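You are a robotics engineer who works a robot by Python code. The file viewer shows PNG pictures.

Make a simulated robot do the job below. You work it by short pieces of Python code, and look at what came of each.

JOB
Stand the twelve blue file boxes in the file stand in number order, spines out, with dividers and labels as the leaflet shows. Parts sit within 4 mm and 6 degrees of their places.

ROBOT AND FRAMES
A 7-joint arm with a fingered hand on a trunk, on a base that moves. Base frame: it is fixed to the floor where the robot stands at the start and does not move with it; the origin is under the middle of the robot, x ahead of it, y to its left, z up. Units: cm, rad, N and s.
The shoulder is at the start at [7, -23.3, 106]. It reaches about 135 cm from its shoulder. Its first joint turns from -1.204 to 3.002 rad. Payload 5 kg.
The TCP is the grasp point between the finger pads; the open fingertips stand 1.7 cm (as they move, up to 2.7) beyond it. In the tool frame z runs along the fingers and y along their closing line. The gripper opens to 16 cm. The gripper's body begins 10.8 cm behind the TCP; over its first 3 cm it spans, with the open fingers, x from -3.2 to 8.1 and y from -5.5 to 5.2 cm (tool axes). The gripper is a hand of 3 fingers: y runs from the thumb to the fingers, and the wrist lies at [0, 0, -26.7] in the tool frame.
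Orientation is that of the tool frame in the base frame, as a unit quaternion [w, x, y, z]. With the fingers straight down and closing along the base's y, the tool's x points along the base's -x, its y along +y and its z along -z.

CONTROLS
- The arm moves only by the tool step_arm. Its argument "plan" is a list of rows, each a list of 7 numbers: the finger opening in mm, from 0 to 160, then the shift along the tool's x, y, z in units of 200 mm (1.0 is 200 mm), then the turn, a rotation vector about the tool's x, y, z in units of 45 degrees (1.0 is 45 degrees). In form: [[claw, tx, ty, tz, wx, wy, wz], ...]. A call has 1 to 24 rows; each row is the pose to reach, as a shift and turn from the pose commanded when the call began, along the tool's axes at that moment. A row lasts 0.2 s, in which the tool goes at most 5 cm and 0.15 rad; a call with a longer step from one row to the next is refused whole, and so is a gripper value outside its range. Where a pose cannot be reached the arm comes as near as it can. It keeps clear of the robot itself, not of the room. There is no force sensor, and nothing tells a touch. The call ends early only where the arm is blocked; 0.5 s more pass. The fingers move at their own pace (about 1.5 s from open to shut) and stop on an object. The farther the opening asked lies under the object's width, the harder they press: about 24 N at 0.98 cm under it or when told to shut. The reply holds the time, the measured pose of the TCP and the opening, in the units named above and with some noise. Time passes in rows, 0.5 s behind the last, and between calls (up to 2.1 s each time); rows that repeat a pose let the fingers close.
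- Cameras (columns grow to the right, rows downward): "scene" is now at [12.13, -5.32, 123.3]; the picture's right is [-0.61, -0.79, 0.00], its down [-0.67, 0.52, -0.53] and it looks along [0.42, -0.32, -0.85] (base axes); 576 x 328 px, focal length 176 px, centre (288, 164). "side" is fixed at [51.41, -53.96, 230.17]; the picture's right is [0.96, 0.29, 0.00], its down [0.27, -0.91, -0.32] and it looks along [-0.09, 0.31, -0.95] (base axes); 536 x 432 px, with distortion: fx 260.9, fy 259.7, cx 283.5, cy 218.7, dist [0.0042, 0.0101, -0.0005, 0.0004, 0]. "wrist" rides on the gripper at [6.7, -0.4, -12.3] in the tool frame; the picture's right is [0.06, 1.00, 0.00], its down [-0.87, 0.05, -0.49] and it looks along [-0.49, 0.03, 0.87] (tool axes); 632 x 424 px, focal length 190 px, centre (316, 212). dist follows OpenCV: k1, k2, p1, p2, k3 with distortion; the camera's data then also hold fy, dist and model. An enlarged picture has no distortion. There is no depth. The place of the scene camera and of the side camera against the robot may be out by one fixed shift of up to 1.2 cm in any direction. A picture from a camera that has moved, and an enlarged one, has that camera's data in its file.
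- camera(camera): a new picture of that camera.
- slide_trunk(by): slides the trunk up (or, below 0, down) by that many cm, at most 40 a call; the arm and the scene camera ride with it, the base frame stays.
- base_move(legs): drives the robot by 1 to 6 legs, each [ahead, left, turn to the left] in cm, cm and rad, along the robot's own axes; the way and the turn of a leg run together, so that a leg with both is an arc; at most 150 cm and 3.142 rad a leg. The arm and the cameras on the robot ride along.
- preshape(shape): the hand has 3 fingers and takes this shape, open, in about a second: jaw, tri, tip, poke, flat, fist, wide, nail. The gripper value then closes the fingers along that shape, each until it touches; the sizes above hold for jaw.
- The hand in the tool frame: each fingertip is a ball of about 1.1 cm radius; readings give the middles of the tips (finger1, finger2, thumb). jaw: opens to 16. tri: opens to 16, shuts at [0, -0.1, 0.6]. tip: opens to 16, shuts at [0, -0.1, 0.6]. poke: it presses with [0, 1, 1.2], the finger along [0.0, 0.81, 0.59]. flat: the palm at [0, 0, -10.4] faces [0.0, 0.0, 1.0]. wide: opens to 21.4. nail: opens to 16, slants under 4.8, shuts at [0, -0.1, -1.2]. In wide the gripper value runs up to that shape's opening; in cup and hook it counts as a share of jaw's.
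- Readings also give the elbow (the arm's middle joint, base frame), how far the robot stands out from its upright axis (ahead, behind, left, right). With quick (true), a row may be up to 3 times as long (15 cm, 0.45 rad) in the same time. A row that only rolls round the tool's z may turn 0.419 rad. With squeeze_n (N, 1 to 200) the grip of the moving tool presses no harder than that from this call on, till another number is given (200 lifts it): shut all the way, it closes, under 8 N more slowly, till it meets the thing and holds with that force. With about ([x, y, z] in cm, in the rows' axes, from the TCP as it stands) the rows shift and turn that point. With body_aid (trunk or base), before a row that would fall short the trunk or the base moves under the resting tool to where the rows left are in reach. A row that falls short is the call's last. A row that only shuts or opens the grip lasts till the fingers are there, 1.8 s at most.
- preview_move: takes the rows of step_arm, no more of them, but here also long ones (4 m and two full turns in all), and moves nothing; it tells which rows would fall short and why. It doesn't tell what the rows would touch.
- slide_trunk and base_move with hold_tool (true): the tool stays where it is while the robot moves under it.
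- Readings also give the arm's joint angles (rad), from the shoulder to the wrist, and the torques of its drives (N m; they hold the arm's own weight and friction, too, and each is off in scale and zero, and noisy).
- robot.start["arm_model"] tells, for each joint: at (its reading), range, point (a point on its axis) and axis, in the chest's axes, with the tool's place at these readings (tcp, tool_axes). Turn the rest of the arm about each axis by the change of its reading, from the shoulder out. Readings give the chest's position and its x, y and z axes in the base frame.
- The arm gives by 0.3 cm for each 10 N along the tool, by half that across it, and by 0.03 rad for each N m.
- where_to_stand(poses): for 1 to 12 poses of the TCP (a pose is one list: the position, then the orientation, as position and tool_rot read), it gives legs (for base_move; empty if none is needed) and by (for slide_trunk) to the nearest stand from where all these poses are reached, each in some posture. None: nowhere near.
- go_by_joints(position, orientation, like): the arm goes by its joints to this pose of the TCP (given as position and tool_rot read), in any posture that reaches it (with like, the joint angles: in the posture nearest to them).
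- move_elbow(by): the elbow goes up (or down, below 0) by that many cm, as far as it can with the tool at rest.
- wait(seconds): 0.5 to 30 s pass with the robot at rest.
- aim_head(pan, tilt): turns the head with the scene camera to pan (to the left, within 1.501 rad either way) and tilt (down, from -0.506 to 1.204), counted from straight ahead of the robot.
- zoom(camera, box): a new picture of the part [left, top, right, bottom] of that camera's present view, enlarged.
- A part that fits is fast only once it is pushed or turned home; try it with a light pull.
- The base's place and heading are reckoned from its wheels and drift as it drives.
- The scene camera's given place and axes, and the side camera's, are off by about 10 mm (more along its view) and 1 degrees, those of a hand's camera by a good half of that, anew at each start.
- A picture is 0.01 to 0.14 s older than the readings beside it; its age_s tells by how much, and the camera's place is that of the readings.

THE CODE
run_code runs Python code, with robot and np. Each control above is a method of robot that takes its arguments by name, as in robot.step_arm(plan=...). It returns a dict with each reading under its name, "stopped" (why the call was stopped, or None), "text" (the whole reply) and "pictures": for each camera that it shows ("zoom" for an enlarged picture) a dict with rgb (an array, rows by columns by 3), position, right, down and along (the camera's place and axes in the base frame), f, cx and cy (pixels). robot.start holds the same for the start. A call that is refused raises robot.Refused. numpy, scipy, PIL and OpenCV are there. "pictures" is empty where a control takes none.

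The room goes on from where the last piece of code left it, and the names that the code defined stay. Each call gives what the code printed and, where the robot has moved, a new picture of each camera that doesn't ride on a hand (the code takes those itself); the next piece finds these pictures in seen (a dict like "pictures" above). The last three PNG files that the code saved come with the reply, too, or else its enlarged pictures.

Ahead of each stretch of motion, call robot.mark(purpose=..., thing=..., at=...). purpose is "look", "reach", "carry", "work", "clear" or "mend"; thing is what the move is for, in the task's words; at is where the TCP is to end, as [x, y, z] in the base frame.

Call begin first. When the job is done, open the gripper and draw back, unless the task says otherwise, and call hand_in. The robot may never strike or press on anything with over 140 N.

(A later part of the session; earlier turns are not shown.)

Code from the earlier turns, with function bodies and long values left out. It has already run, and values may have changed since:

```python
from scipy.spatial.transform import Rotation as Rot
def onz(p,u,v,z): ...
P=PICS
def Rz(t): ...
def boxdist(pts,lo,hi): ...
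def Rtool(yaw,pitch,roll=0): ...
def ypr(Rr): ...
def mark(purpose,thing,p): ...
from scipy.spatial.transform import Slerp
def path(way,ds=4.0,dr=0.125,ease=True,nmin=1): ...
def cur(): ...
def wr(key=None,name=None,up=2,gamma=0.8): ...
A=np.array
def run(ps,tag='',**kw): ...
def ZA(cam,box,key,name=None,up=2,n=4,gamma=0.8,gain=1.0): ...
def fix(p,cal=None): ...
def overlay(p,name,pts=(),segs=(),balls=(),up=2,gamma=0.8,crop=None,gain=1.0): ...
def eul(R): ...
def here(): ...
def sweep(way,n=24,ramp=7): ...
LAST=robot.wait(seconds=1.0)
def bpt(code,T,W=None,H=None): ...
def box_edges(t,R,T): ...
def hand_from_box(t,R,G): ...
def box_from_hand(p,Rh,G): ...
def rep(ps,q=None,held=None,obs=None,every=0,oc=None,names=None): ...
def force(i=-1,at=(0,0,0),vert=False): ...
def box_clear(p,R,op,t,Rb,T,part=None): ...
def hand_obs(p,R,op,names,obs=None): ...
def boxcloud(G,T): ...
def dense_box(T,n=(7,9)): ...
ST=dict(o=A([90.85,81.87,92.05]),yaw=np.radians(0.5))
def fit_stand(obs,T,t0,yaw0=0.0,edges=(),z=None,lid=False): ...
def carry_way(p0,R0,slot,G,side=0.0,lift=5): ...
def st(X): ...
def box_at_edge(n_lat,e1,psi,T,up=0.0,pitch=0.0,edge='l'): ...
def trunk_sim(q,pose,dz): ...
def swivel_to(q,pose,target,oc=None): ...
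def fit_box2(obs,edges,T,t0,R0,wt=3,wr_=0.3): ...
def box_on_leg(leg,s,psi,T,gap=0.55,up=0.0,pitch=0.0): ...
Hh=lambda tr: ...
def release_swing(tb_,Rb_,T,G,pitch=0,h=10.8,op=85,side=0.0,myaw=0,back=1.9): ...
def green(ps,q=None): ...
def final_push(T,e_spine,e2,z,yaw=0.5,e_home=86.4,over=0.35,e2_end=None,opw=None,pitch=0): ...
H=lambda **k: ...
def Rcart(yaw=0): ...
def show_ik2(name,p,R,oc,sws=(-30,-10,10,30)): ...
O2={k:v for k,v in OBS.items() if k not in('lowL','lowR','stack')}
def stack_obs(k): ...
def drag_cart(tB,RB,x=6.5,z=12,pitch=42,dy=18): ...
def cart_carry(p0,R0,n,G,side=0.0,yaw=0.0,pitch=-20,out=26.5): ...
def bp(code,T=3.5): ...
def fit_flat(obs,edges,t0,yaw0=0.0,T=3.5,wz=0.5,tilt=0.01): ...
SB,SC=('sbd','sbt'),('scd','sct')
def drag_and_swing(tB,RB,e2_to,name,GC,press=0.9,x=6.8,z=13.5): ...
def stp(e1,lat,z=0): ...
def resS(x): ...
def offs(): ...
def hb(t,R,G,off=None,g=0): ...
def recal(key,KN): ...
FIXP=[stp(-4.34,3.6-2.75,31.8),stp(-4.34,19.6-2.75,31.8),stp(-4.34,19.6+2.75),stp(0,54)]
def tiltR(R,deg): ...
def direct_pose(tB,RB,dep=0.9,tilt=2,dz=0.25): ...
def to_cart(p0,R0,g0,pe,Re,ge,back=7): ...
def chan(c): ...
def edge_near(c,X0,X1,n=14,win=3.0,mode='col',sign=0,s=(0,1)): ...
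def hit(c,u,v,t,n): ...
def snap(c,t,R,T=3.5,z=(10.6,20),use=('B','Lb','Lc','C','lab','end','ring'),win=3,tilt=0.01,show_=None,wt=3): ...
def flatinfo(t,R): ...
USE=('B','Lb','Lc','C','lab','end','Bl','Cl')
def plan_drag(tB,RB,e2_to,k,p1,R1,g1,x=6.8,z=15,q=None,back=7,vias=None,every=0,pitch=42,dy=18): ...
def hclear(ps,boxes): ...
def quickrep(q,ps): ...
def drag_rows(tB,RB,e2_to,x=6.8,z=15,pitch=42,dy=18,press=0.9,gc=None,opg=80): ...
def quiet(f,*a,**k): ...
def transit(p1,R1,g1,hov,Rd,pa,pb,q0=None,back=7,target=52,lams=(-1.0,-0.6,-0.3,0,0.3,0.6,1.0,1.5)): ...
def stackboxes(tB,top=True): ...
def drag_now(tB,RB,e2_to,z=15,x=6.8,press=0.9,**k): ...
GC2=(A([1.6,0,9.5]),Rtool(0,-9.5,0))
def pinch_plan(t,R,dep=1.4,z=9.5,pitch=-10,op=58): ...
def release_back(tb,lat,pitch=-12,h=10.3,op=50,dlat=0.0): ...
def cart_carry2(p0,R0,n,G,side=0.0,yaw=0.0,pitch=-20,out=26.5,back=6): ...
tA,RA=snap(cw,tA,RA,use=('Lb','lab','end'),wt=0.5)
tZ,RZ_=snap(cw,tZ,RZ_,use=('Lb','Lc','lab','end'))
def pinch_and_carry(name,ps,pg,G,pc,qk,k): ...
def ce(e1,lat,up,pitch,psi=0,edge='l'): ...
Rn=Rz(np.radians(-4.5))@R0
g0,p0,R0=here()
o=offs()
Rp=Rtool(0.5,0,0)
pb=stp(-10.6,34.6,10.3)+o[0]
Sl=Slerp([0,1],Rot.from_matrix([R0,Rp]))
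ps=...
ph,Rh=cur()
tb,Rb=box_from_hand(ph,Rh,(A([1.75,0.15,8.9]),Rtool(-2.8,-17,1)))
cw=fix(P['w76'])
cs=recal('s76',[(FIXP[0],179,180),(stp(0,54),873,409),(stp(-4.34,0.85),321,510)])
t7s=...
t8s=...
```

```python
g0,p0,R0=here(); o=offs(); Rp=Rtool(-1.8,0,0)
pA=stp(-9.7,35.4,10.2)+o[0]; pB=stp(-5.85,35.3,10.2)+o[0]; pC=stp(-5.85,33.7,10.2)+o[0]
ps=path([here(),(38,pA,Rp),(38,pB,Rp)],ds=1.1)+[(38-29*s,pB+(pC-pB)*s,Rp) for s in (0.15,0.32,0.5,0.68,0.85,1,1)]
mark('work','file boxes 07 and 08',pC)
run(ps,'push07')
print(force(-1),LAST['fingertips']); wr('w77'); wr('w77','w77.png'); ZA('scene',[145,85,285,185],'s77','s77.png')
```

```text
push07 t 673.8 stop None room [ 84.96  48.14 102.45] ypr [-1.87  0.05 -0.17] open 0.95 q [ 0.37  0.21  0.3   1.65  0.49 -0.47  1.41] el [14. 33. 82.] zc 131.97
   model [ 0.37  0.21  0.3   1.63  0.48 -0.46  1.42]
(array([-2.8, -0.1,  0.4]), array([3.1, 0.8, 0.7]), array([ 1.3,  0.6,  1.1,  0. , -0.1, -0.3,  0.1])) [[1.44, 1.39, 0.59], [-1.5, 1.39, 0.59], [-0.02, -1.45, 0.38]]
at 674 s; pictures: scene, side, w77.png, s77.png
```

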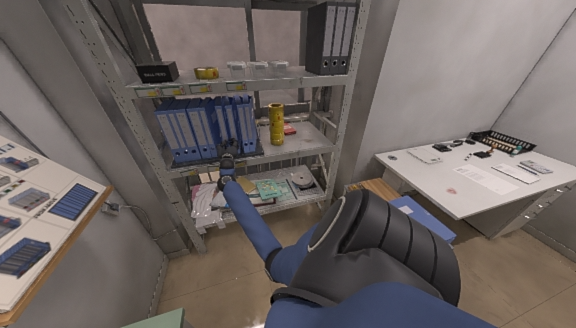

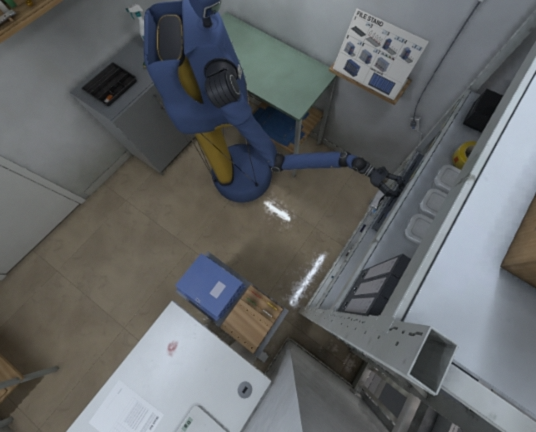

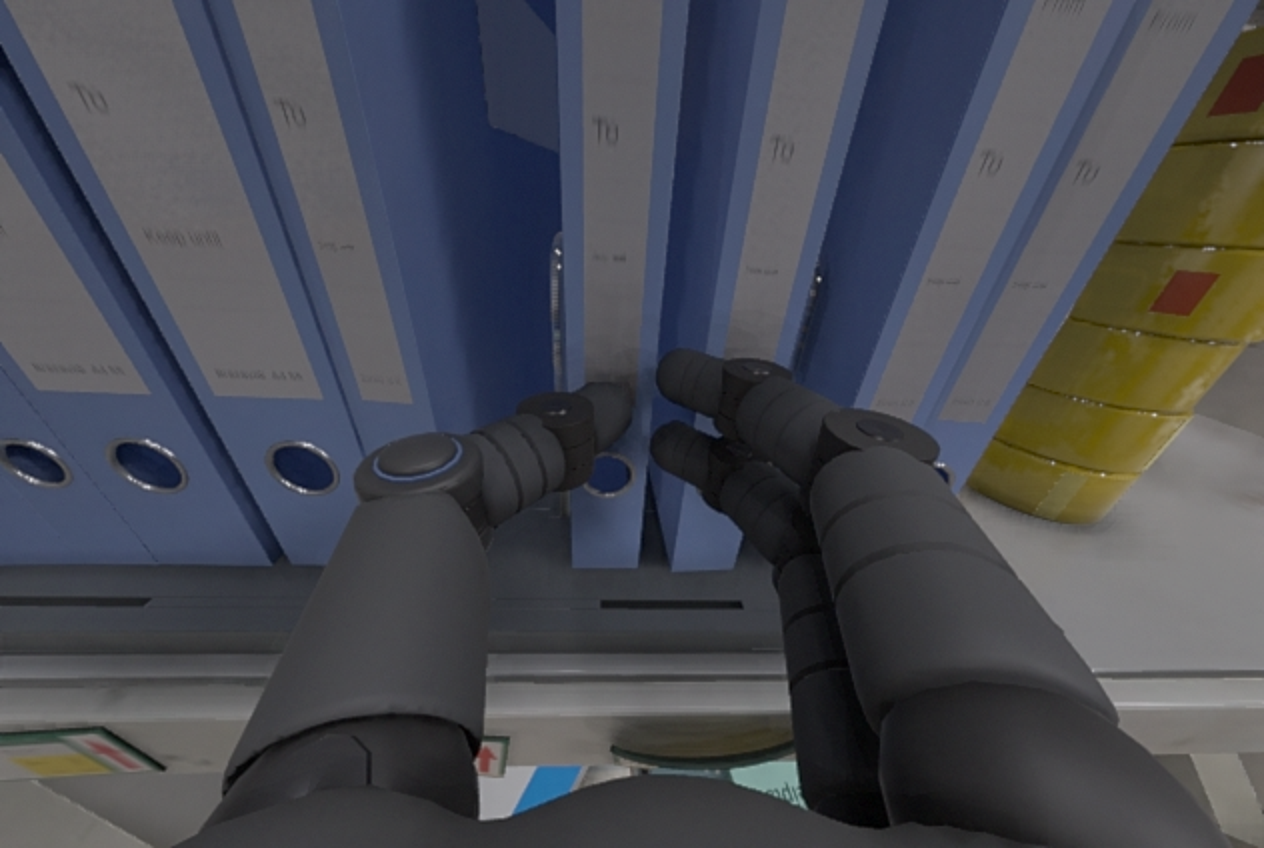

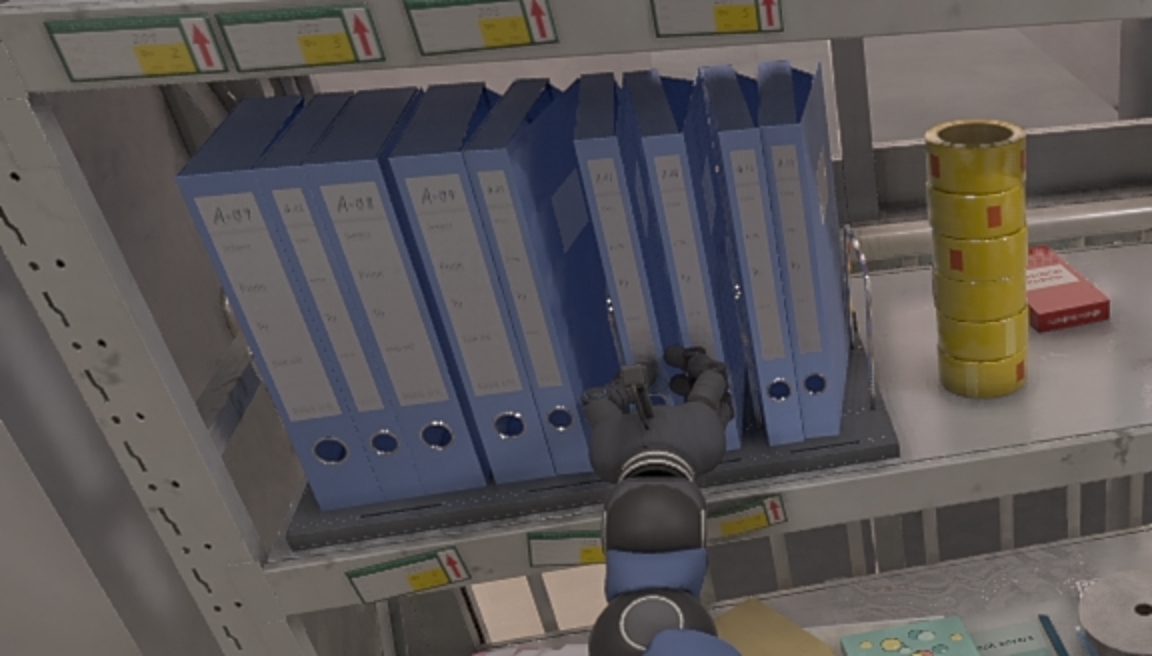

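```python
cw=fix(P['w77'])
cs=recal('s77',[(FIXP[0],179,180),(stp(0,54),873,409),(stp(-4.34,0.85),321,510)])
t7s,R7s=fit_stand([(cw,'sbd',572,567),(cw,'scd',638,568),(cs,'obt',581,76)],3.5,t7s,0,edges=[(cw,'sb',557,10),(cw,'sc',688,10)]); print(st(t7s))
t8s,R8s=fit_stand([(cw,'sbd',672,571),(cw,'scd',734,569),(cs,'obt',622,73)],3.5,t8s,5,edges=[(cw,'sb',759,10),(cw,'sc',884,10)]); print(st(t8s))
print([st(onz(cw,u/2,v/2,92.05)) for u,v in ((601,604),(743,606))],[st(hit(cw,u,v,stp(-4.65,0),Rz(ST['yaw'])[:,0])) for u,v in ((1003,10),(868,408))])
T10=(stp(-4.65,44.3),Rz(ST['yaw'])); T5=(stp(-4.3,23.58),Rz(ST['yaw']-np.radians(5)))
g0,p0,R0=here(); o=offs(); Rp=Rtool(0.5,0,0)
w0=stp(-6.9,34.6,10.2); w1=stp(-6.9,34.95,10.2); w2=stp(-4.35,34.95,10.2); w3=stp(-4.35,33.85,10.2)
for p,op in ((w1,9.6),(w2,9.6),((w2+w3)/2,8.3),(w3,7.0),(w3,7.8)): print([box_clear(p,Rp,op,t_,R_,3.5) for t_,R_ in (T5,(t7s,R7s),(t8s,R8s),T10)])
```

```text
recal 1.6
stand fit [86.94 49.45  1.32  0.  ] res [-0.6  0.2 -2.1 -0.5  0.2  0.8 -0.3 -1.   0.4  0. ]
[ -4.2  -32.39   0.  ]
stand fit [86.94 44.09  4.62  0.  ] res [-1.9 -0.2 -2.2 -1.   0.2  1.5 -1.  -1.1 -0.1  0. ]
[ -4.24 -37.75   0.  ]
[array([ -6.41, -32.32,   0.  ]), array([ -6.44, -39.45,   0.  ])] [array([ -4.65, -42.38,  22.17]), array([ -4.65, -43.11,  10.42])]
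[2.97, 1.6, 1.48, 1.27]
[2.2, 0.53, 0.28, 0.17]
[2.17, 0.43, -0.92, 1.1]
[2.1, 0.33, -1.1, 1.94]
[1.88, 0.73, -1.1, 1.68]
at 674 s; pictures: none, as the robot has not moved
```

```python
w3=stp(-4.35,33.25,10.2)
ps=path([here(),(20,stp(-6.7,34.0,10.2)+o[0],Rp),(96,w1+o[0],Rp)],ds=0.8)+[(96,w1+o[0],Rp)]+path([(96,w1+o[0],Rp),(96,w2+o[0],Rp)],ds=1.1)+path([(96,w2+o[0],Rp),(80,w3+o[0],Rp)],ds=0.45)
print(len(ps),[box_clear(w3,Rp,8.0,*T5,3.5)])
mark('work','file box 08',w3)
run(ps,'pack08')
print(force(-1),LAST['fingertips']); wr('w78'); wr('w78','w78.png'); ZA('scene',[145,85,285,185],'s78','s78.png')
```

```text
15 [1.24]
pack08 t 677.5 stop None room [ 86.77  48.56 101.92] ypr [0.43 0.   0.  ] open 8.06 q [ 0.38  0.23  0.31  1.61  0.42 -0.46  1.46] el [15. 33. 83.] zc 132.02
   model [ 0.38  0.23  0.32  1.59  0.41 -0.45  1.47]
(array([-1.5, -1. ,  0.3]), array([3.2, 0.8, 0.7]), array([-0. ,  0.5, -0.7, -0.3, -0.4, -0.2,  0.1])) [[1.54, 5.08, 0.6], [-1.39, 5.06, 0.6], [-0.05, -5.19, 0.5]]
at 678 s; pictures: scene, side, w78.png, s78.png
```

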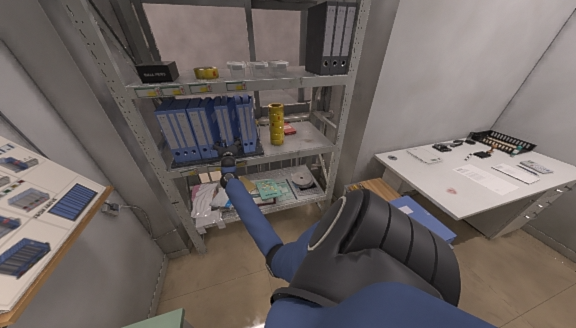

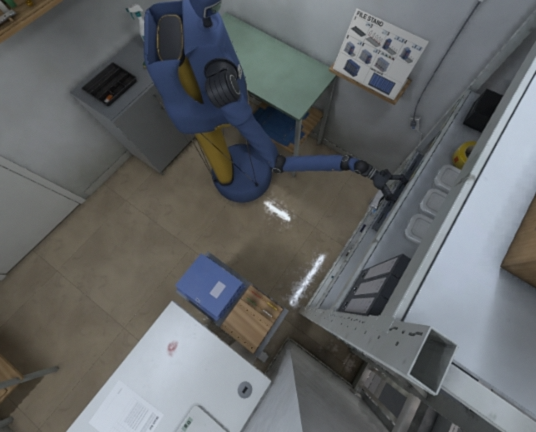

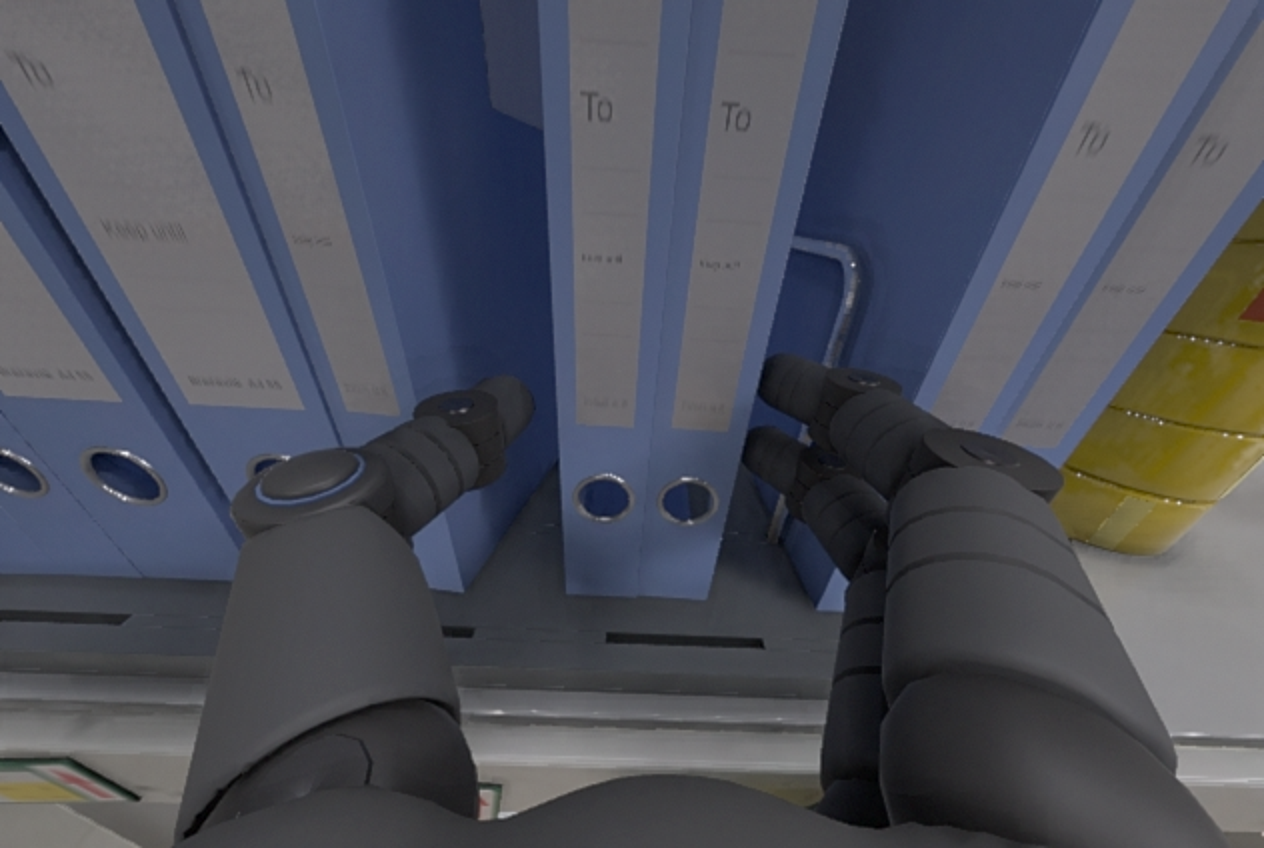

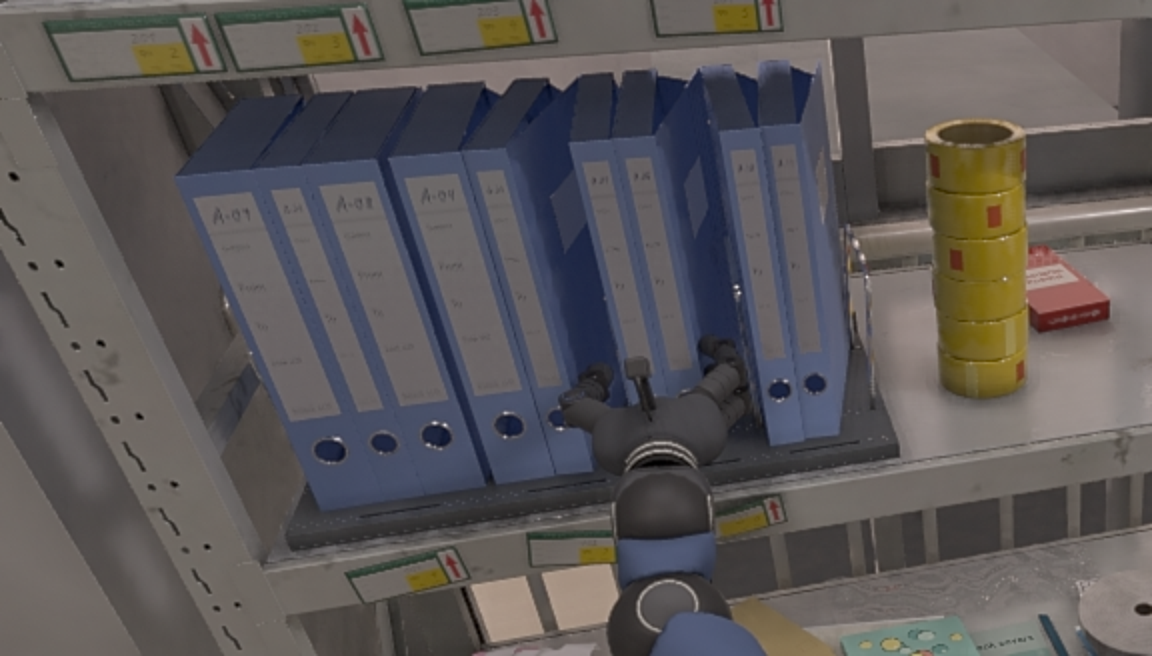

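```python
cw=fix(P['w78'])
print([st(onz(cw,u/2,v/2,92.05)) for u,v in ((566,595),(637,598),(707,600),(818,610),(463,592),(607,637),(764,644),(773,541))])
g0,p0,R0=here()
tB=A([7.2,-40.0,64.6]); RB=Rcart(3.5); OFFC=A([0.3,-0.2,-0.25])
hov,Rd,pa,pb,tP=drag_rows(tB,RB,-37.1,z=15.5,x=7.3,dy=14,gc=GC2,pitch=52)
p1=p0+A([-0.6,-0.25,0])
pc,qk,qb=transit(p0,R0,84,hov,Rd,pa,pb,back=7,target=48)
print(hclear(pc,stackboxes(tB))[-9:].round(1),hclear(pa,stackboxes(tB,False)).round(1),hclear(pb,stackboxes(tB,False)).round(1))
T8=(stp(-4.3,35.6),Rz(ST['yaw']-np.radians(4)))
print([box_clear(p,R,g/10,*T10,3.5) for g,p,R in pc[:7]],[box_clear(p,R,g/10,*T8,3.5) for g,p,R in pc[:7]])
rep(pc,obs=O2,names=['mid','postR','tape','rack'])
```

```text
[array([ -4.46, -30.26,   0.  ]), array([ -4.45, -33.74,   0.  ]), array([ -4.4 , -37.21,   0.  ]), array([ -4.68, -42.65,   0.  ]), array([ -4.54, -25.3 ,   0.  ]), array([ -6.47, -32.39,   0.  ]), array([ -6.49, -39.43,   0.  ]), array([ -0.26, -41.83,   0.  ])]
-0.6 True {'sw': 26, 'marg': 0.26, 'j': 5, 'body': 4.7, 'err': 0.03, 'arm': 17.9} {'sw': 48, 'marg': 0.34, 'j': 2, 'body': 2.6, 'err': 0.03, 'arm': 23.3} [-0.52 -0.07  0.9   1.6   1.11 -0.27  0.47]
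[17.6 13.   9.4  7.   5.2  3.6  2.5  2.   1.9] [2.4 2.  2.  2.3 2.3 2.3 2.3] [3.4 4.9 3.9 3.1 2.4 2.  1.8 1.9 2.2 2.4]
[1.91, 2.63, 4.03, 7.37, 10.37, 10.7, 11.59] [0.17, 0.36, 2.67, 6.99, 9.16, 10.67, 14.69]
rows 24 q [-0.35  0.01  1.52  1.78  0.02 -1.19  0.59] sw 26 marg 0.26 j5 err 0.03 body 4.7 green 20.9 arm 17.9 mid hand -2.0 b8 [0, 0]
    {'mid': 8.3, 'postR': 29.8, 'tape': 20.7, 'rack': 11.9}
at 678 s; pictures: none, as the robot has not moved
```

```python
mark('reach','file box 12',hov)
run(pc,'to12',quick=qk)
wr('w79'); wr('w79','w79.png'); print(here()[1],offs()[0])
ZA('scene',[145,85,285,185],'s79','s79.png')
```

```text
to12 t 683.6 stop None room [ 20.71 -39.19  64.41] ypr [-72.78  51.93 -89.93] open 15.99 q [-0.32 -0.    1.54  1.8   0.07 -1.2   0.51] el [-22.  12.  79.] zc 131.84
   model [-0.35  0.01  1.52  1.78  0.02 -1.19  0.59]
[ 21.15 -39.35  64.22] [ 0.44 -0.16 -0.19]
at 684 s; pictures: scene, side, w79.png, s79.png
```

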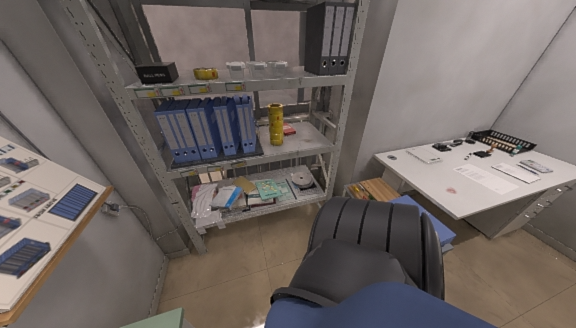

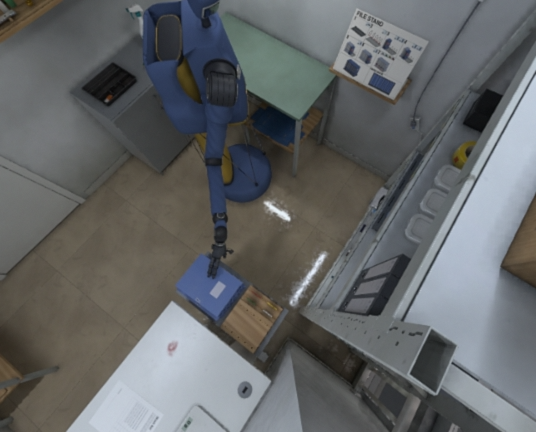

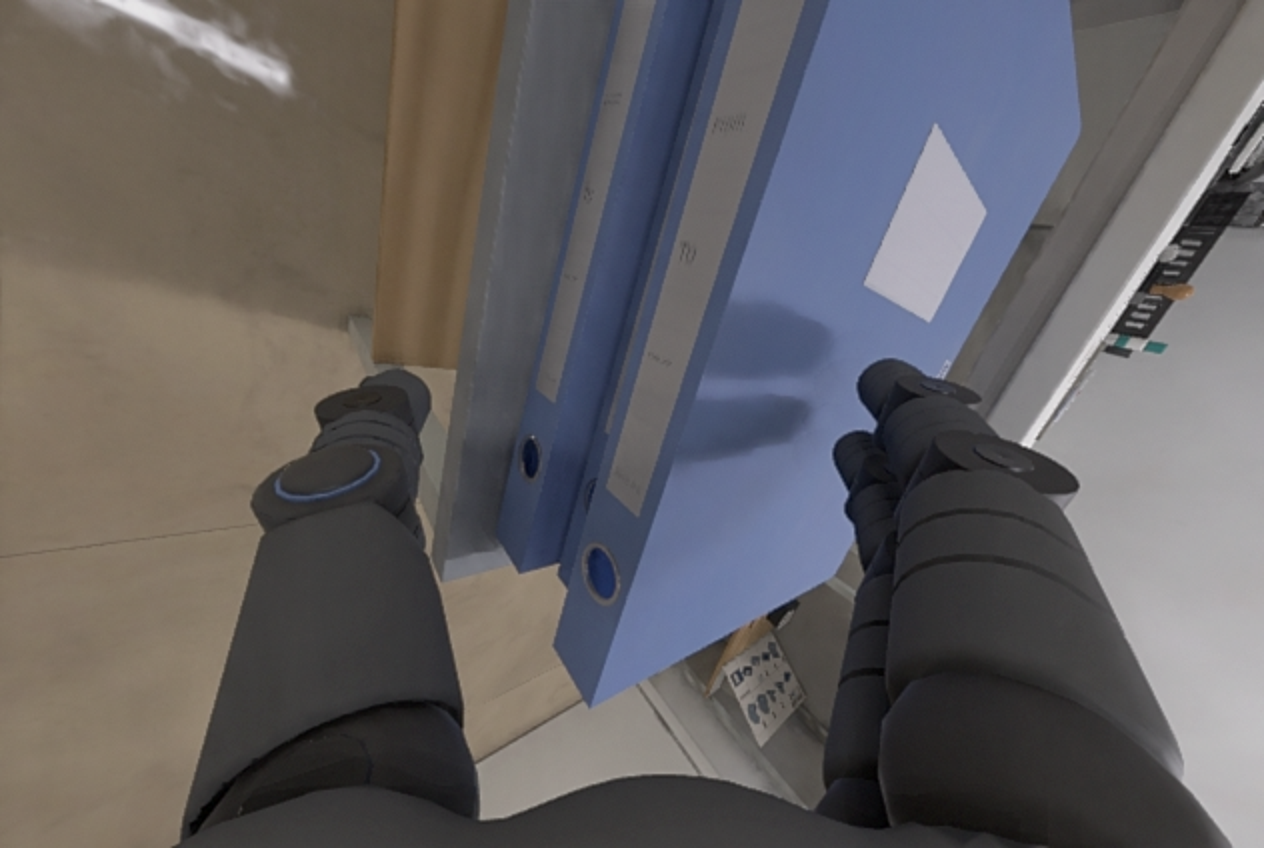

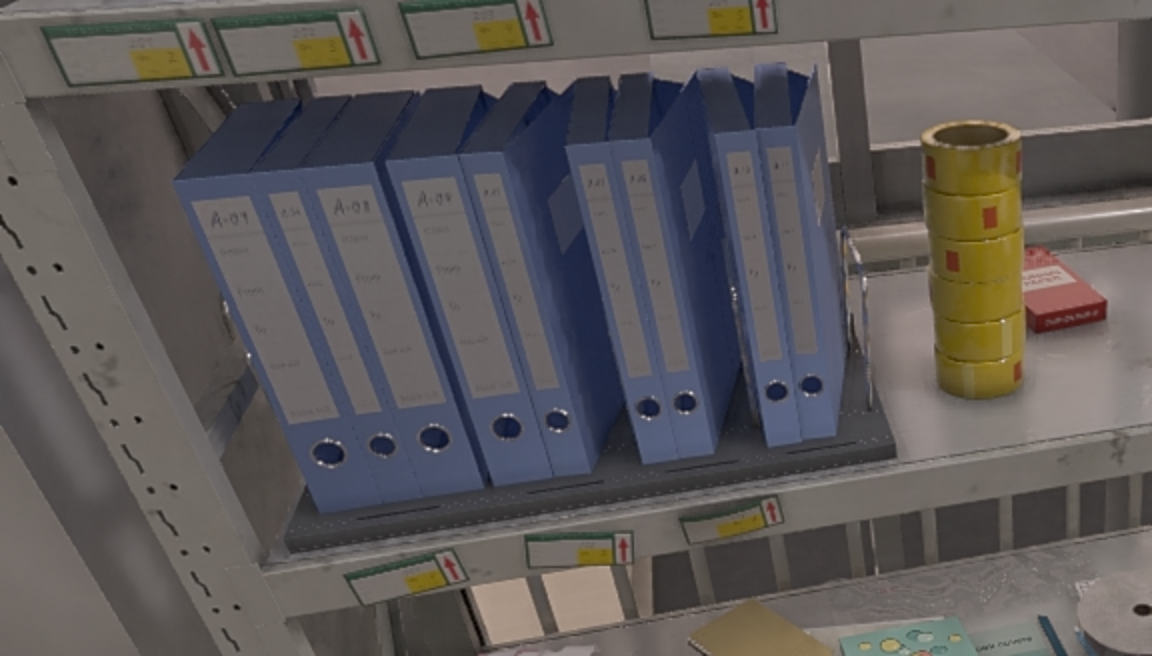

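```python
cw=fix(P['w79'])
t,R=fit_flat([(cw,'scd',590,708),(cw,'sbd',553,646),(cw,'ring',601,573),(cw,'lab',624,505),(cw,'ocd',834,577),(cw,'oct',1081,130)],[(cw,SC,829,0)],A([7.2,-40,64.6]),3,wz=0.3)
t,R=snap(cw,t,R,use=('Lb','Lc','lab','end'),z=(10.6,22)); print(flatinfo(t,R))
print([onz(cw,u/2,v/2,55.8).round(1) for u,v in ((530,0),(480,250),(442,578))])
OFFC=offs()[0]
tB=A([t[0],t[1],64.55]); RB=Rcart(3.5)
pa,pb,tP=drag_now(tB,RB,-36.5,z=15.5,x=7.5,dy=14,gc=GC2,pitch=52)
```

```text
flat [  7.25 -39.92  64.61] yaw 3.0 tilt [-2.9 -0.9] res 4.8
snap [  7.08 -40.05  64.33] n 24 med 0.18 bad 0
(array([ 16.56, -39.55,  64.49]), array([ 3. , -1. ,  0.6]))
[array([ 33.4, -36. ,  55.8]), array([ 24.7, -35.7,  55.8]), array([  6.8, -36.4,  55.8])]
{'sw': 43, 'marg': 0.31, 'j': 2, 'body': 1.0, 'err': 0.02, 'arm': 23.4} 7 10
[2.4 1.9 1.8 2.4 2.4 2.4 2.4] [3.4 4.8 3.8 3.  2.3 1.9 1.8 1.9 2.2 2.4] [0.11, 1.74, 2.38, 2.82, 3.06, 3.13, 3.04, 2.82, 2.56, 2.44]
at 684 s; pictures: none, as the robot has not moved
```

```python
mark('work','file box 12',pa[-1][1])
if run(pa+pb,'drag12'):
    wr('w80'); wr('w80'); print(here()[1],offs()[0],tP)
    cw=fix(P['w80']); t,R=snap(cw,tP+A([0,0.3,0]),RB,use=USE,win=6,show_='o80.png'); print(flatinfo(t,R))
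    ps,G,pg,Rg=pinch_plan(t,R,dep=1.35,op=52)
    print('thumb',[box_clear(pg,Rg,5.2,t_,R_,3.5) for t_,R_ in ((tA,RA),(tZ,RZ_))],hand_obs(pg,Rg,5.2,['cart'],O2),hclear([(g,p-offs()[0],R_) for g,p,R_ in ps[:-1]],[O2['cart']]).round(1))
```

```text
drag12 t 687.5 stop None room [ 15.9  -34.81  64.68] ypr [-76.63   3.89 -90.08] open 7.88 q [-0.59 -0.02  0.79  1.61  1.21 -0.33  0.51] el [-32.   6.  84.] zc 132.04
   model [-0.48 -0.09  0.96  1.62  1.05 -0.23  0.43]
[ 16.33 -34.95  64.56] [ 0.43 -0.13 -0.12] [  7.08 -37.08  64.55]
snap [  7.24 -36.96  64.81] n 56 med 0.38 bad 11
(array([ 16.72, -36.35,  64.78]), array([3.7, 0.2, 0.1]))
{'sw': 54, 'marg': 0.26, 'j': 5, 'body': 4.2, 'err': 0.0, 'arm': 20.0} [ 16.8  -37.7   64.78] [-76.3   0.  -90. ]
thumb [2.52, 1.12] {'cart': 2.2} [2.6 2.4 2.3 2.2]
at 687 s; pictures: scene, side, o80.png
```

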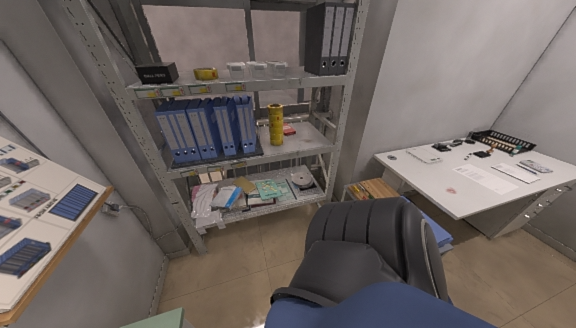

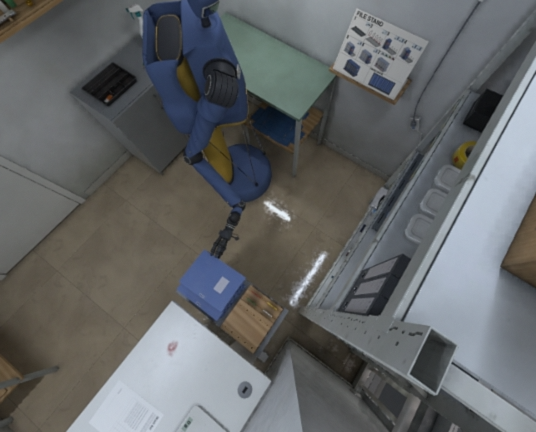

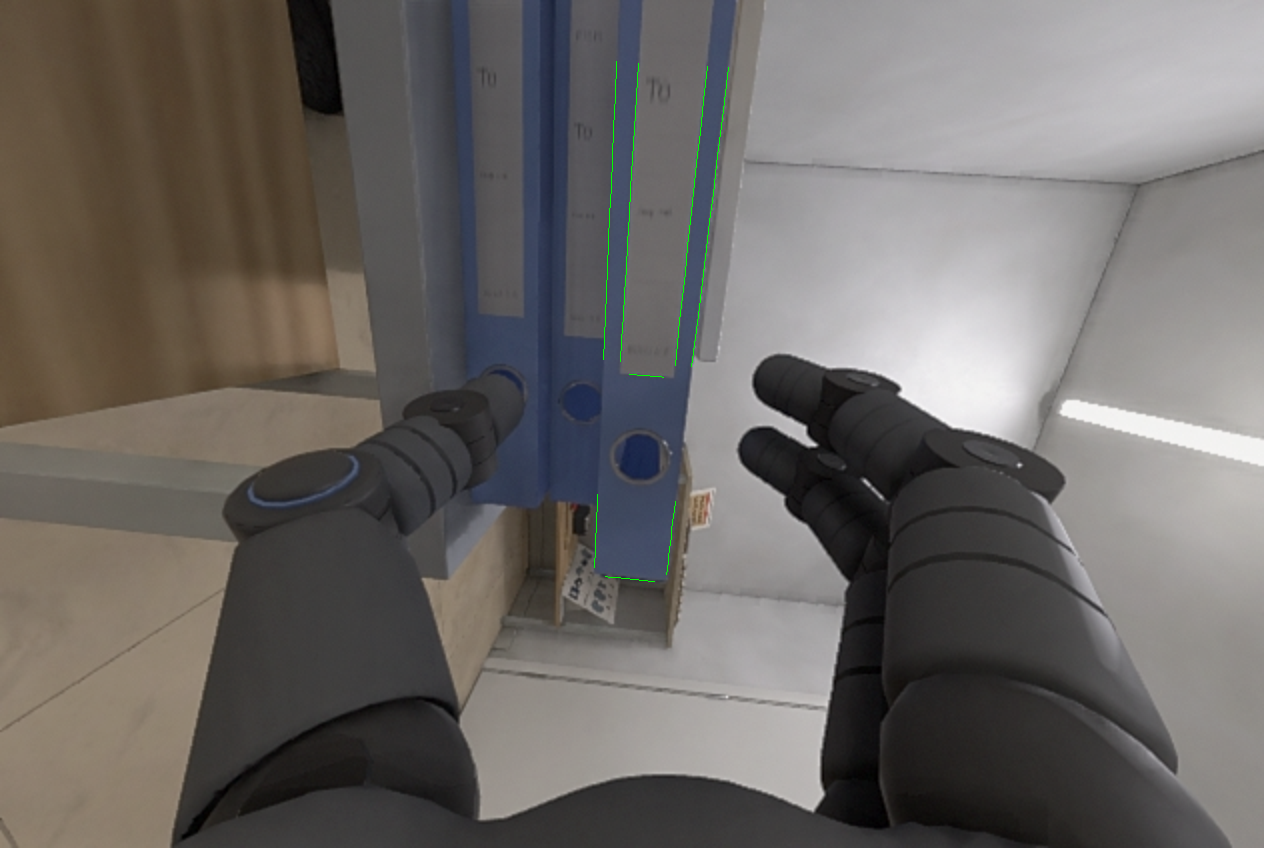

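```python
def carry_to(p0,R0,p1,R1,back=4):
    z0=p0[2]; y0=ypr(R0)[0]; y1,pt1,_=ypr(R1)
    return [(0,p0,R0),(0,p0+A([0.3,0.8,2.5]),Rtool(y0,-3,-90)),(0,p0+A([11,9,6+0.2*(82-z0)]),Rtool(-64,-14,-79)),(0,A([53-back,0.3*p1[1]-12,0.35*z0+0.65*p1[2]]),Rtool(-30+0.35*y1,-30,-42)),(0,p1-A([back*0.8,8,1.5]),Rtool(y1-9,pt1,-9)),(0,p1,R1)]
q1=quickrep(A(LAST['joint angles']),ps)[0]
p1,R1=hand_from_box(*box_at_edge(53.6,-9.5,25,3.5,up=9.5,pitch=-20),G); print(p1,ypr(R1))
way=carry_to(ps[-1][1],ps[-1][2],p1,R1,back=5); pc,qk=sweep(way,24,7)
O2['b8']=([86.2,44.5,92],[110,51.5,124])
q2=rep(pc,q=q1,held=boxcloud(G,3.5),obs=O2,names=['b10','b8','d5','up','mid','postR','tape','cart','rack'],every=3)
Gs=(G[0]-A([0,0,0.3]),Rtool(-1.2,-15.5,0.8))
Wt=[(0,)+hand_from_box(*box_on_leg(54,s,psi,3.5,gap=0.55,up=up,pitch=pt),Gs) for s,psi,up,pt in ((-4,25,4.5,-12),(0.6,25,3.2,-10),(2,16,3,-9),(4.5,8,2.5,-7),(9,3,1.3,-3),(16,0.3,0,0))]
pt_=path([pc[-1]]+Wt,ds=2,dr=0.08); rep(pt_,q=q2,held=boxcloud(Gs,3.5),obs=O2,names=['up','mid','tray','postR','tape'],every=4)
```

```text
[ 60.43  16.05 102.73] [ 25.5 -30.    0. ]
sweep: max step 5.2 0.213
rows 24 q [-0.59  0.51  0.59  1.88  0.35  0.4   2.34] sw 56 marg 0.23 j5 err 0.02 body 4.6 green 46.4 arm 20.1 cart hand 3.4 rack [0, 47]
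    {'b10': 5.5, 'b8': 16.9, 'd5': 7.8, 'up': 6.7, 'mid': 5.8, 'postR': 14.1, 'tape': 9.9, 'cart': 4.4, 'rack': 3.4}
    [ 17. -38.  65.] [-76.  -0. -90.] [-0.56  0.03  0.81  1.5   1.2  -0.26  0.56] [-29.   4.  83.] 54
    [ 19. -36.  69.] [-74.  -5. -88.] [-0.57  0.02  0.8   1.56  1.23 -0.18  0.55] [-30.   4.  83.] 54
    [ 29. -28.  75.] [-62. -14. -78.] [-0.53  0.06  0.72  1.61  1.21  0.01  0.66] [-27.   4.  82.] 48
    [ 39. -19.  81.] [-44. -18. -61.] [-0.58  0.11  0.64  1.76  1.04  0.09  0.93] [-27.   1.  84.] 50
    [47. -9. 88.] [-25. -27. -45.] [-0.59  0.2   0.59  1.79  0.9   0.28  1.28] [-23.  -2.  85.] 51
    [52. -1. 96.] [ -3. -28. -26.] [-0.68  0.31  0.61  1.9   0.65  0.28  1.72] [-21.  -9.  89.] 57
    [ 57.   8. 101.] [ 17. -30.  -8.] [-0.67  0.44  0.64  1.9   0.44  0.38  2.18] [-15. -12.  91.] 58
    [ 60.  15. 103.] [ 25. -30.  -1.] [-0.6   0.5   0.59  1.88  0.36  0.39  2.33] [ -9. -11.  90.] 55
rows 18 q [ 0.07  0.51  0.28  1.59  0.49 -0.16  1.89] sw 29 marg 0.58 j1 err 0.01 body 14.1 green 43.6 arm 16.2 mid hand -0.6 b10 [17, 1]
    {'up': 4.5, 'mid': 1.8, 'tray': 0.0, 'postR': 43.7, 'tape': 9.4}
    [ 61.  16. 102.] [ 25. -30.   0.] [-0.57  0.52  0.58  1.86  0.35  0.39  2.34] [ -8. -11.  90.] 55
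    [ 68.  19. 100.] [ 24. -26.   1.] [-0.46  0.58  0.52  1.76  0.32  0.32  2.33] [-2. -9. 89.] 52
    [ 70.  25. 101.] [ 12. -24.   1.] [-0.29  0.51  0.39  1.81  0.43  0.08  2.09] [ 1. -2. 85.] 41
    [ 77.  29. 101.] [  3. -19.   1.] [-0.09  0.49  0.31  1.75  0.5  -0.11  1.91] [ 7.  6. 83.] 32
    [ 84.  30. 101.] [ -0. -16.   1.] [ 0.05  0.51  0.28  1.61  0.49 -0.16  1.89] [12. 10. 84.] 29
at 687 s; pictures: none, as the robot has not moved
```

```python
def heldclear(ps,G,box):
    X=(dense_box(3.5)-G[0])@G[1]; return A([boxdist(p+X@R.T,*box).min() for g,p,R in ps]).round(1)
hc=heldclear(pc,G,O2['rack']); print(O2['rack'],hc, heldclear(pc,G,O2['desk']).min(),O2['desk'])
if hc[3:].min()>3.3:
    G,tb,Rb=pinch_and_carry('file box 12',ps,pg,G,pc,qk,81)
```

```text
([44, -66, 57], [68, -37, 61.6]) [ 3.4  4.   5.7  7.7 10.8 13.6 16.2 17.4 16.8 17.  19.7 23.5 28.1 32.8 36.5 40.4 44.4 48.7 52.8 56.3 58.9 60.4 61.1 61.2] 7.5 ([16, -160, 0], [82, -68, 79])
pinch t 690.2 stop None room [ 17.08 -37.55  64.82] ypr [-76.54  -0.24 -89.99] open 3.21 q [-0.57  0.02  0.81  1.51  1.21 -0.27  0.56] el [-29.   5.  84.] zc 132.03
   model [-0.57  0.03  0.81  1.5   1.2  -0.26  0.56]
snap [  7.16 -36.96  64.85] n 55 med 0.38 bad 2
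[ 1.19 -0.    9.86] [-0.13 -9.96  0.26]
carry t 696.0 stop None room [ 60.3   16.15 102.79] ypr [ 25.35 -29.72  -0.19] open 3.18 q [-0.58  0.48  0.61  1.9   0.31  0.39  2.32] el [-10. -11.  90.] zc 131.94
   model [-0.59  0.51  0.58  1.88  0.36  0.39  2.34]
[ 60.43  16.05 102.73] [ 25.5 -30.    0. ]
snap [61.77 16.67 93.12] n 53 med 0.55 bad 9
[1.13 0.04 9.73] [ -0.28 -13.96   0.56]
at 696 s; pictures: scene, side, w81.png, w82.png, s82.png
```

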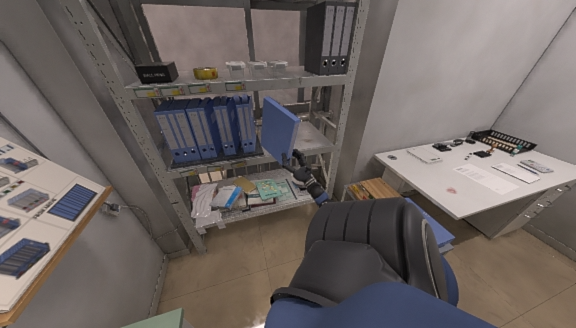

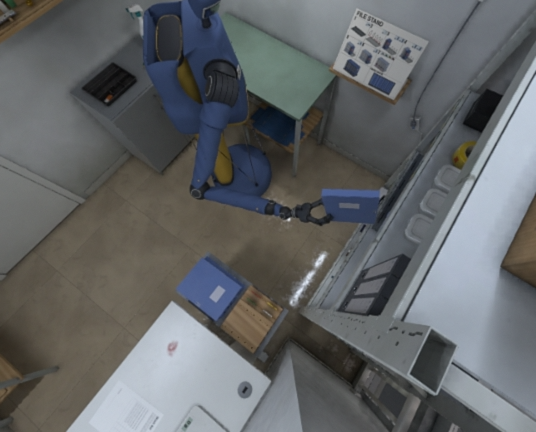

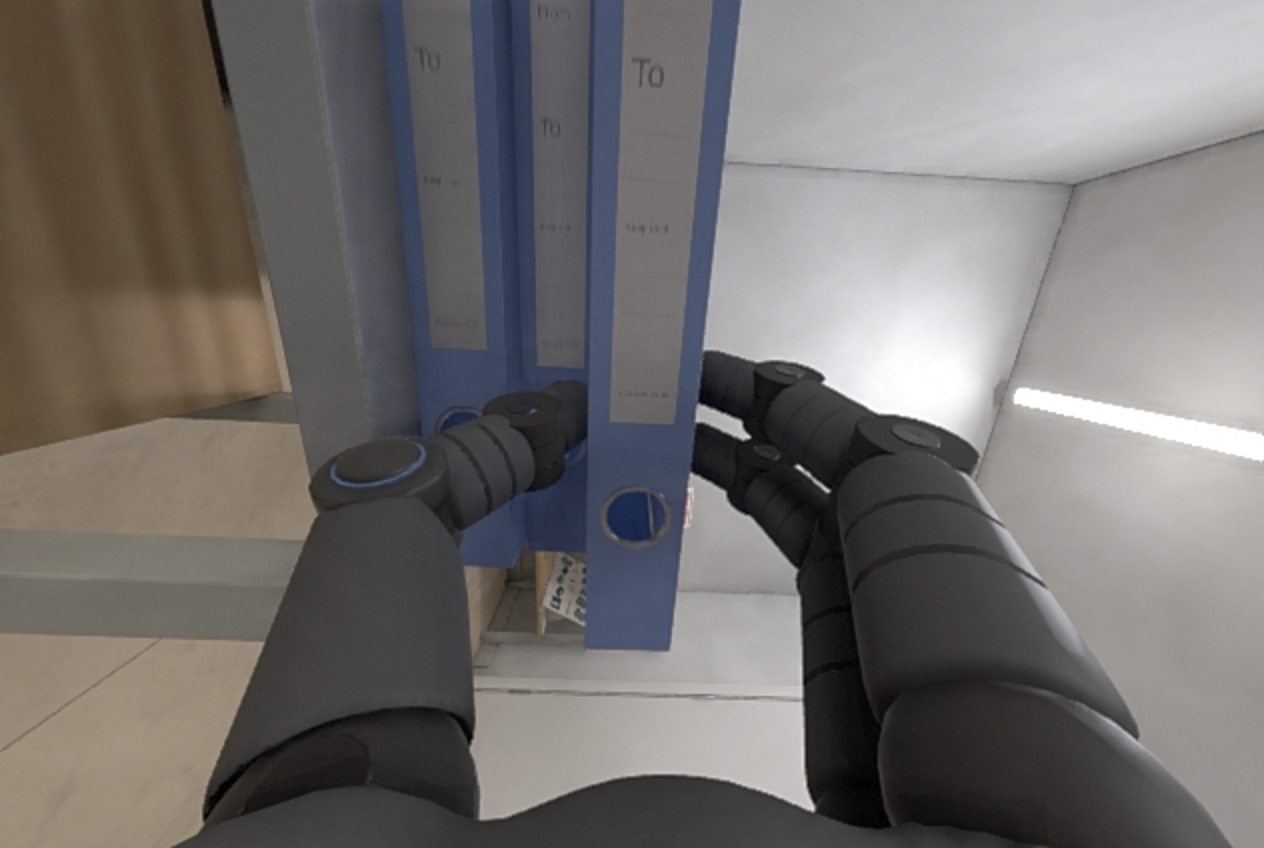

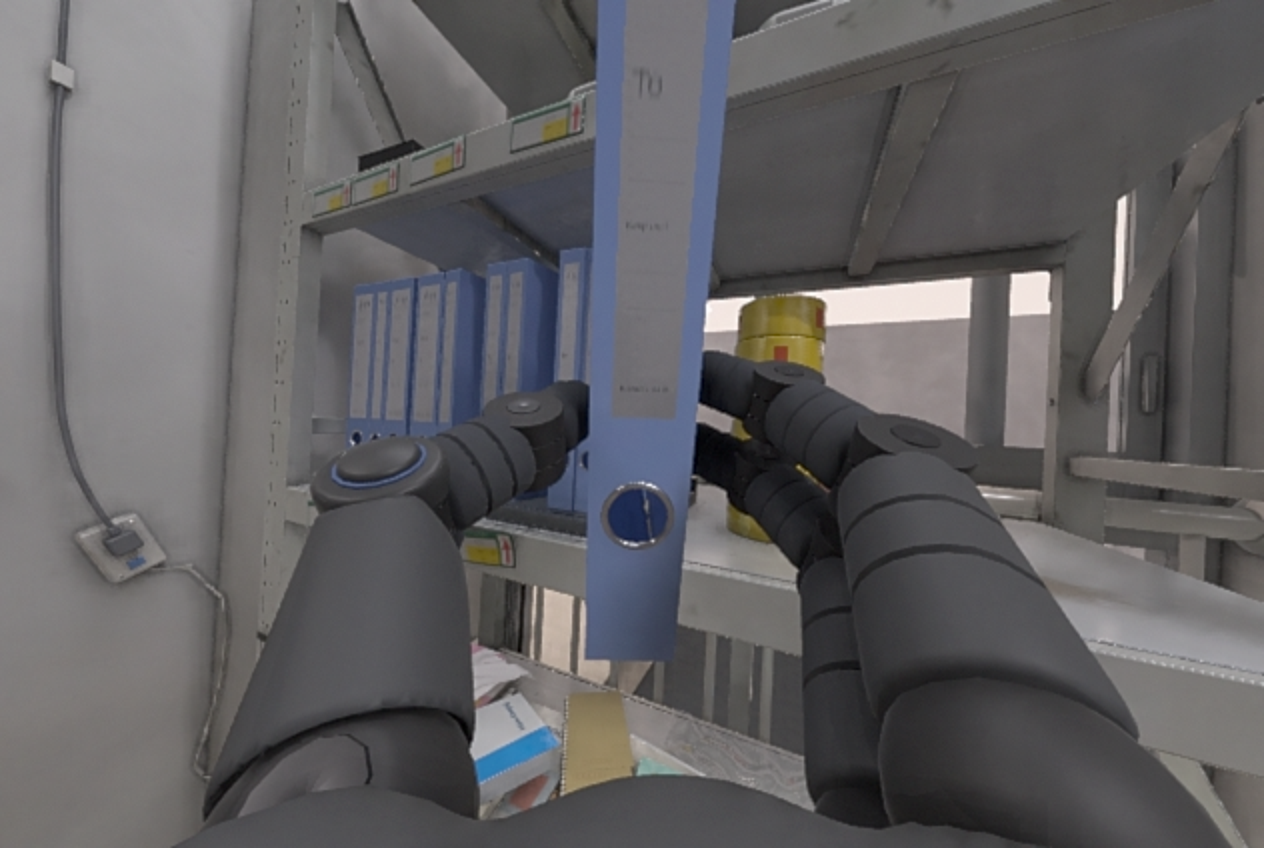

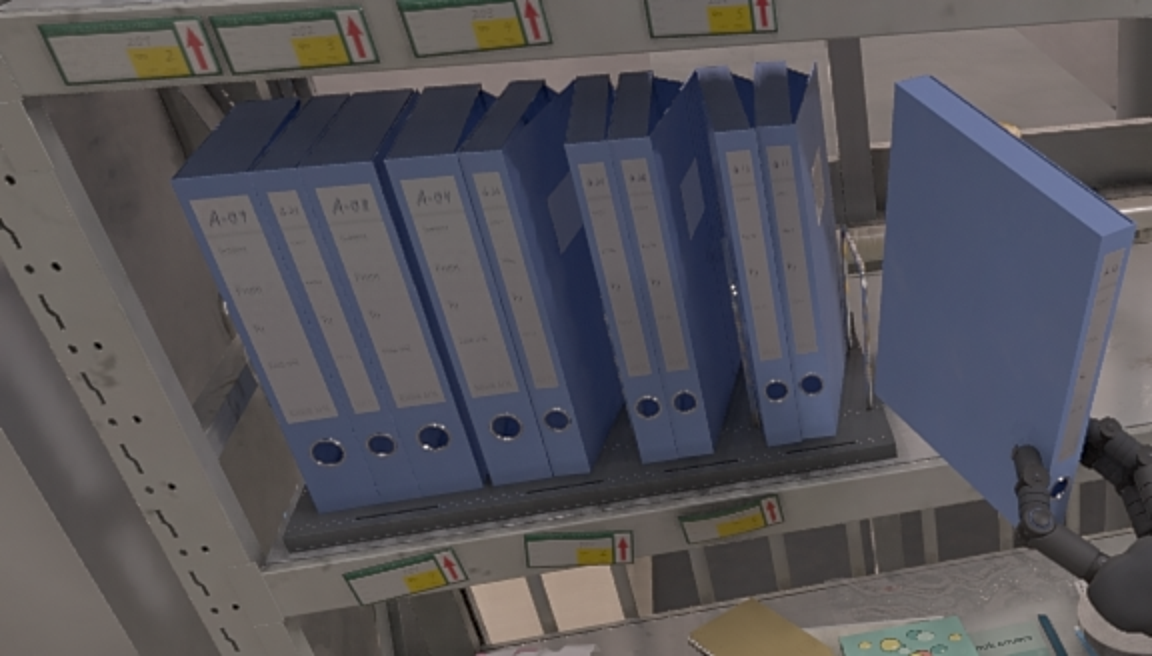

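```python
cw=fix(P['w82']); ph,Rh=cur()
cs=recal('s82',[(FIXP[0],174,180),(stp(0,54),869,409),(stp(-4.34,0.85),317,510),(stp(-4.4,49.7),836,434)])
tb,Rb=fit_box2([(cw,'scd',674,660),(cw,'sbd',586,659),(cs,'obd',876,397),(cs,'obt',896,84),(cs,'oct',929,75),(cs,'sbt',1102,237),(cs,'sct',1136,224)],[(cw,SC,734,0),(cw,SB,598,0),(cw,SB,589,330),(cw,SC,707,310)],3.5,tb,Rb,wt=0.3,wr_=0.1)
print((ph-tb)@Rb, ypr(Rb.T@Rh), st(tb+Rb@bpt('obt',3.5)),st(tb+Rb@bpt('obd',3.5)))
ZA('scene',[272,120,290,134],'zz','zz.png',up=1)
overlay(cs,'o82.png',segs=box_edges(tb,Rb,3.5))
```

```text
recal 1.6
fit [61.09 16.38 93.54] st [-30.33 -65.23   1.49] [ 26.33 -14.35  -0.92] res 4.3
[ 1.51 -0.    9.16] [ -1.14 -15.35   0.51] [-17.48 -56.49  38.22] [-10.16 -53.52   7.41]
at 696 s; pictures: zz.png, o82.png
```

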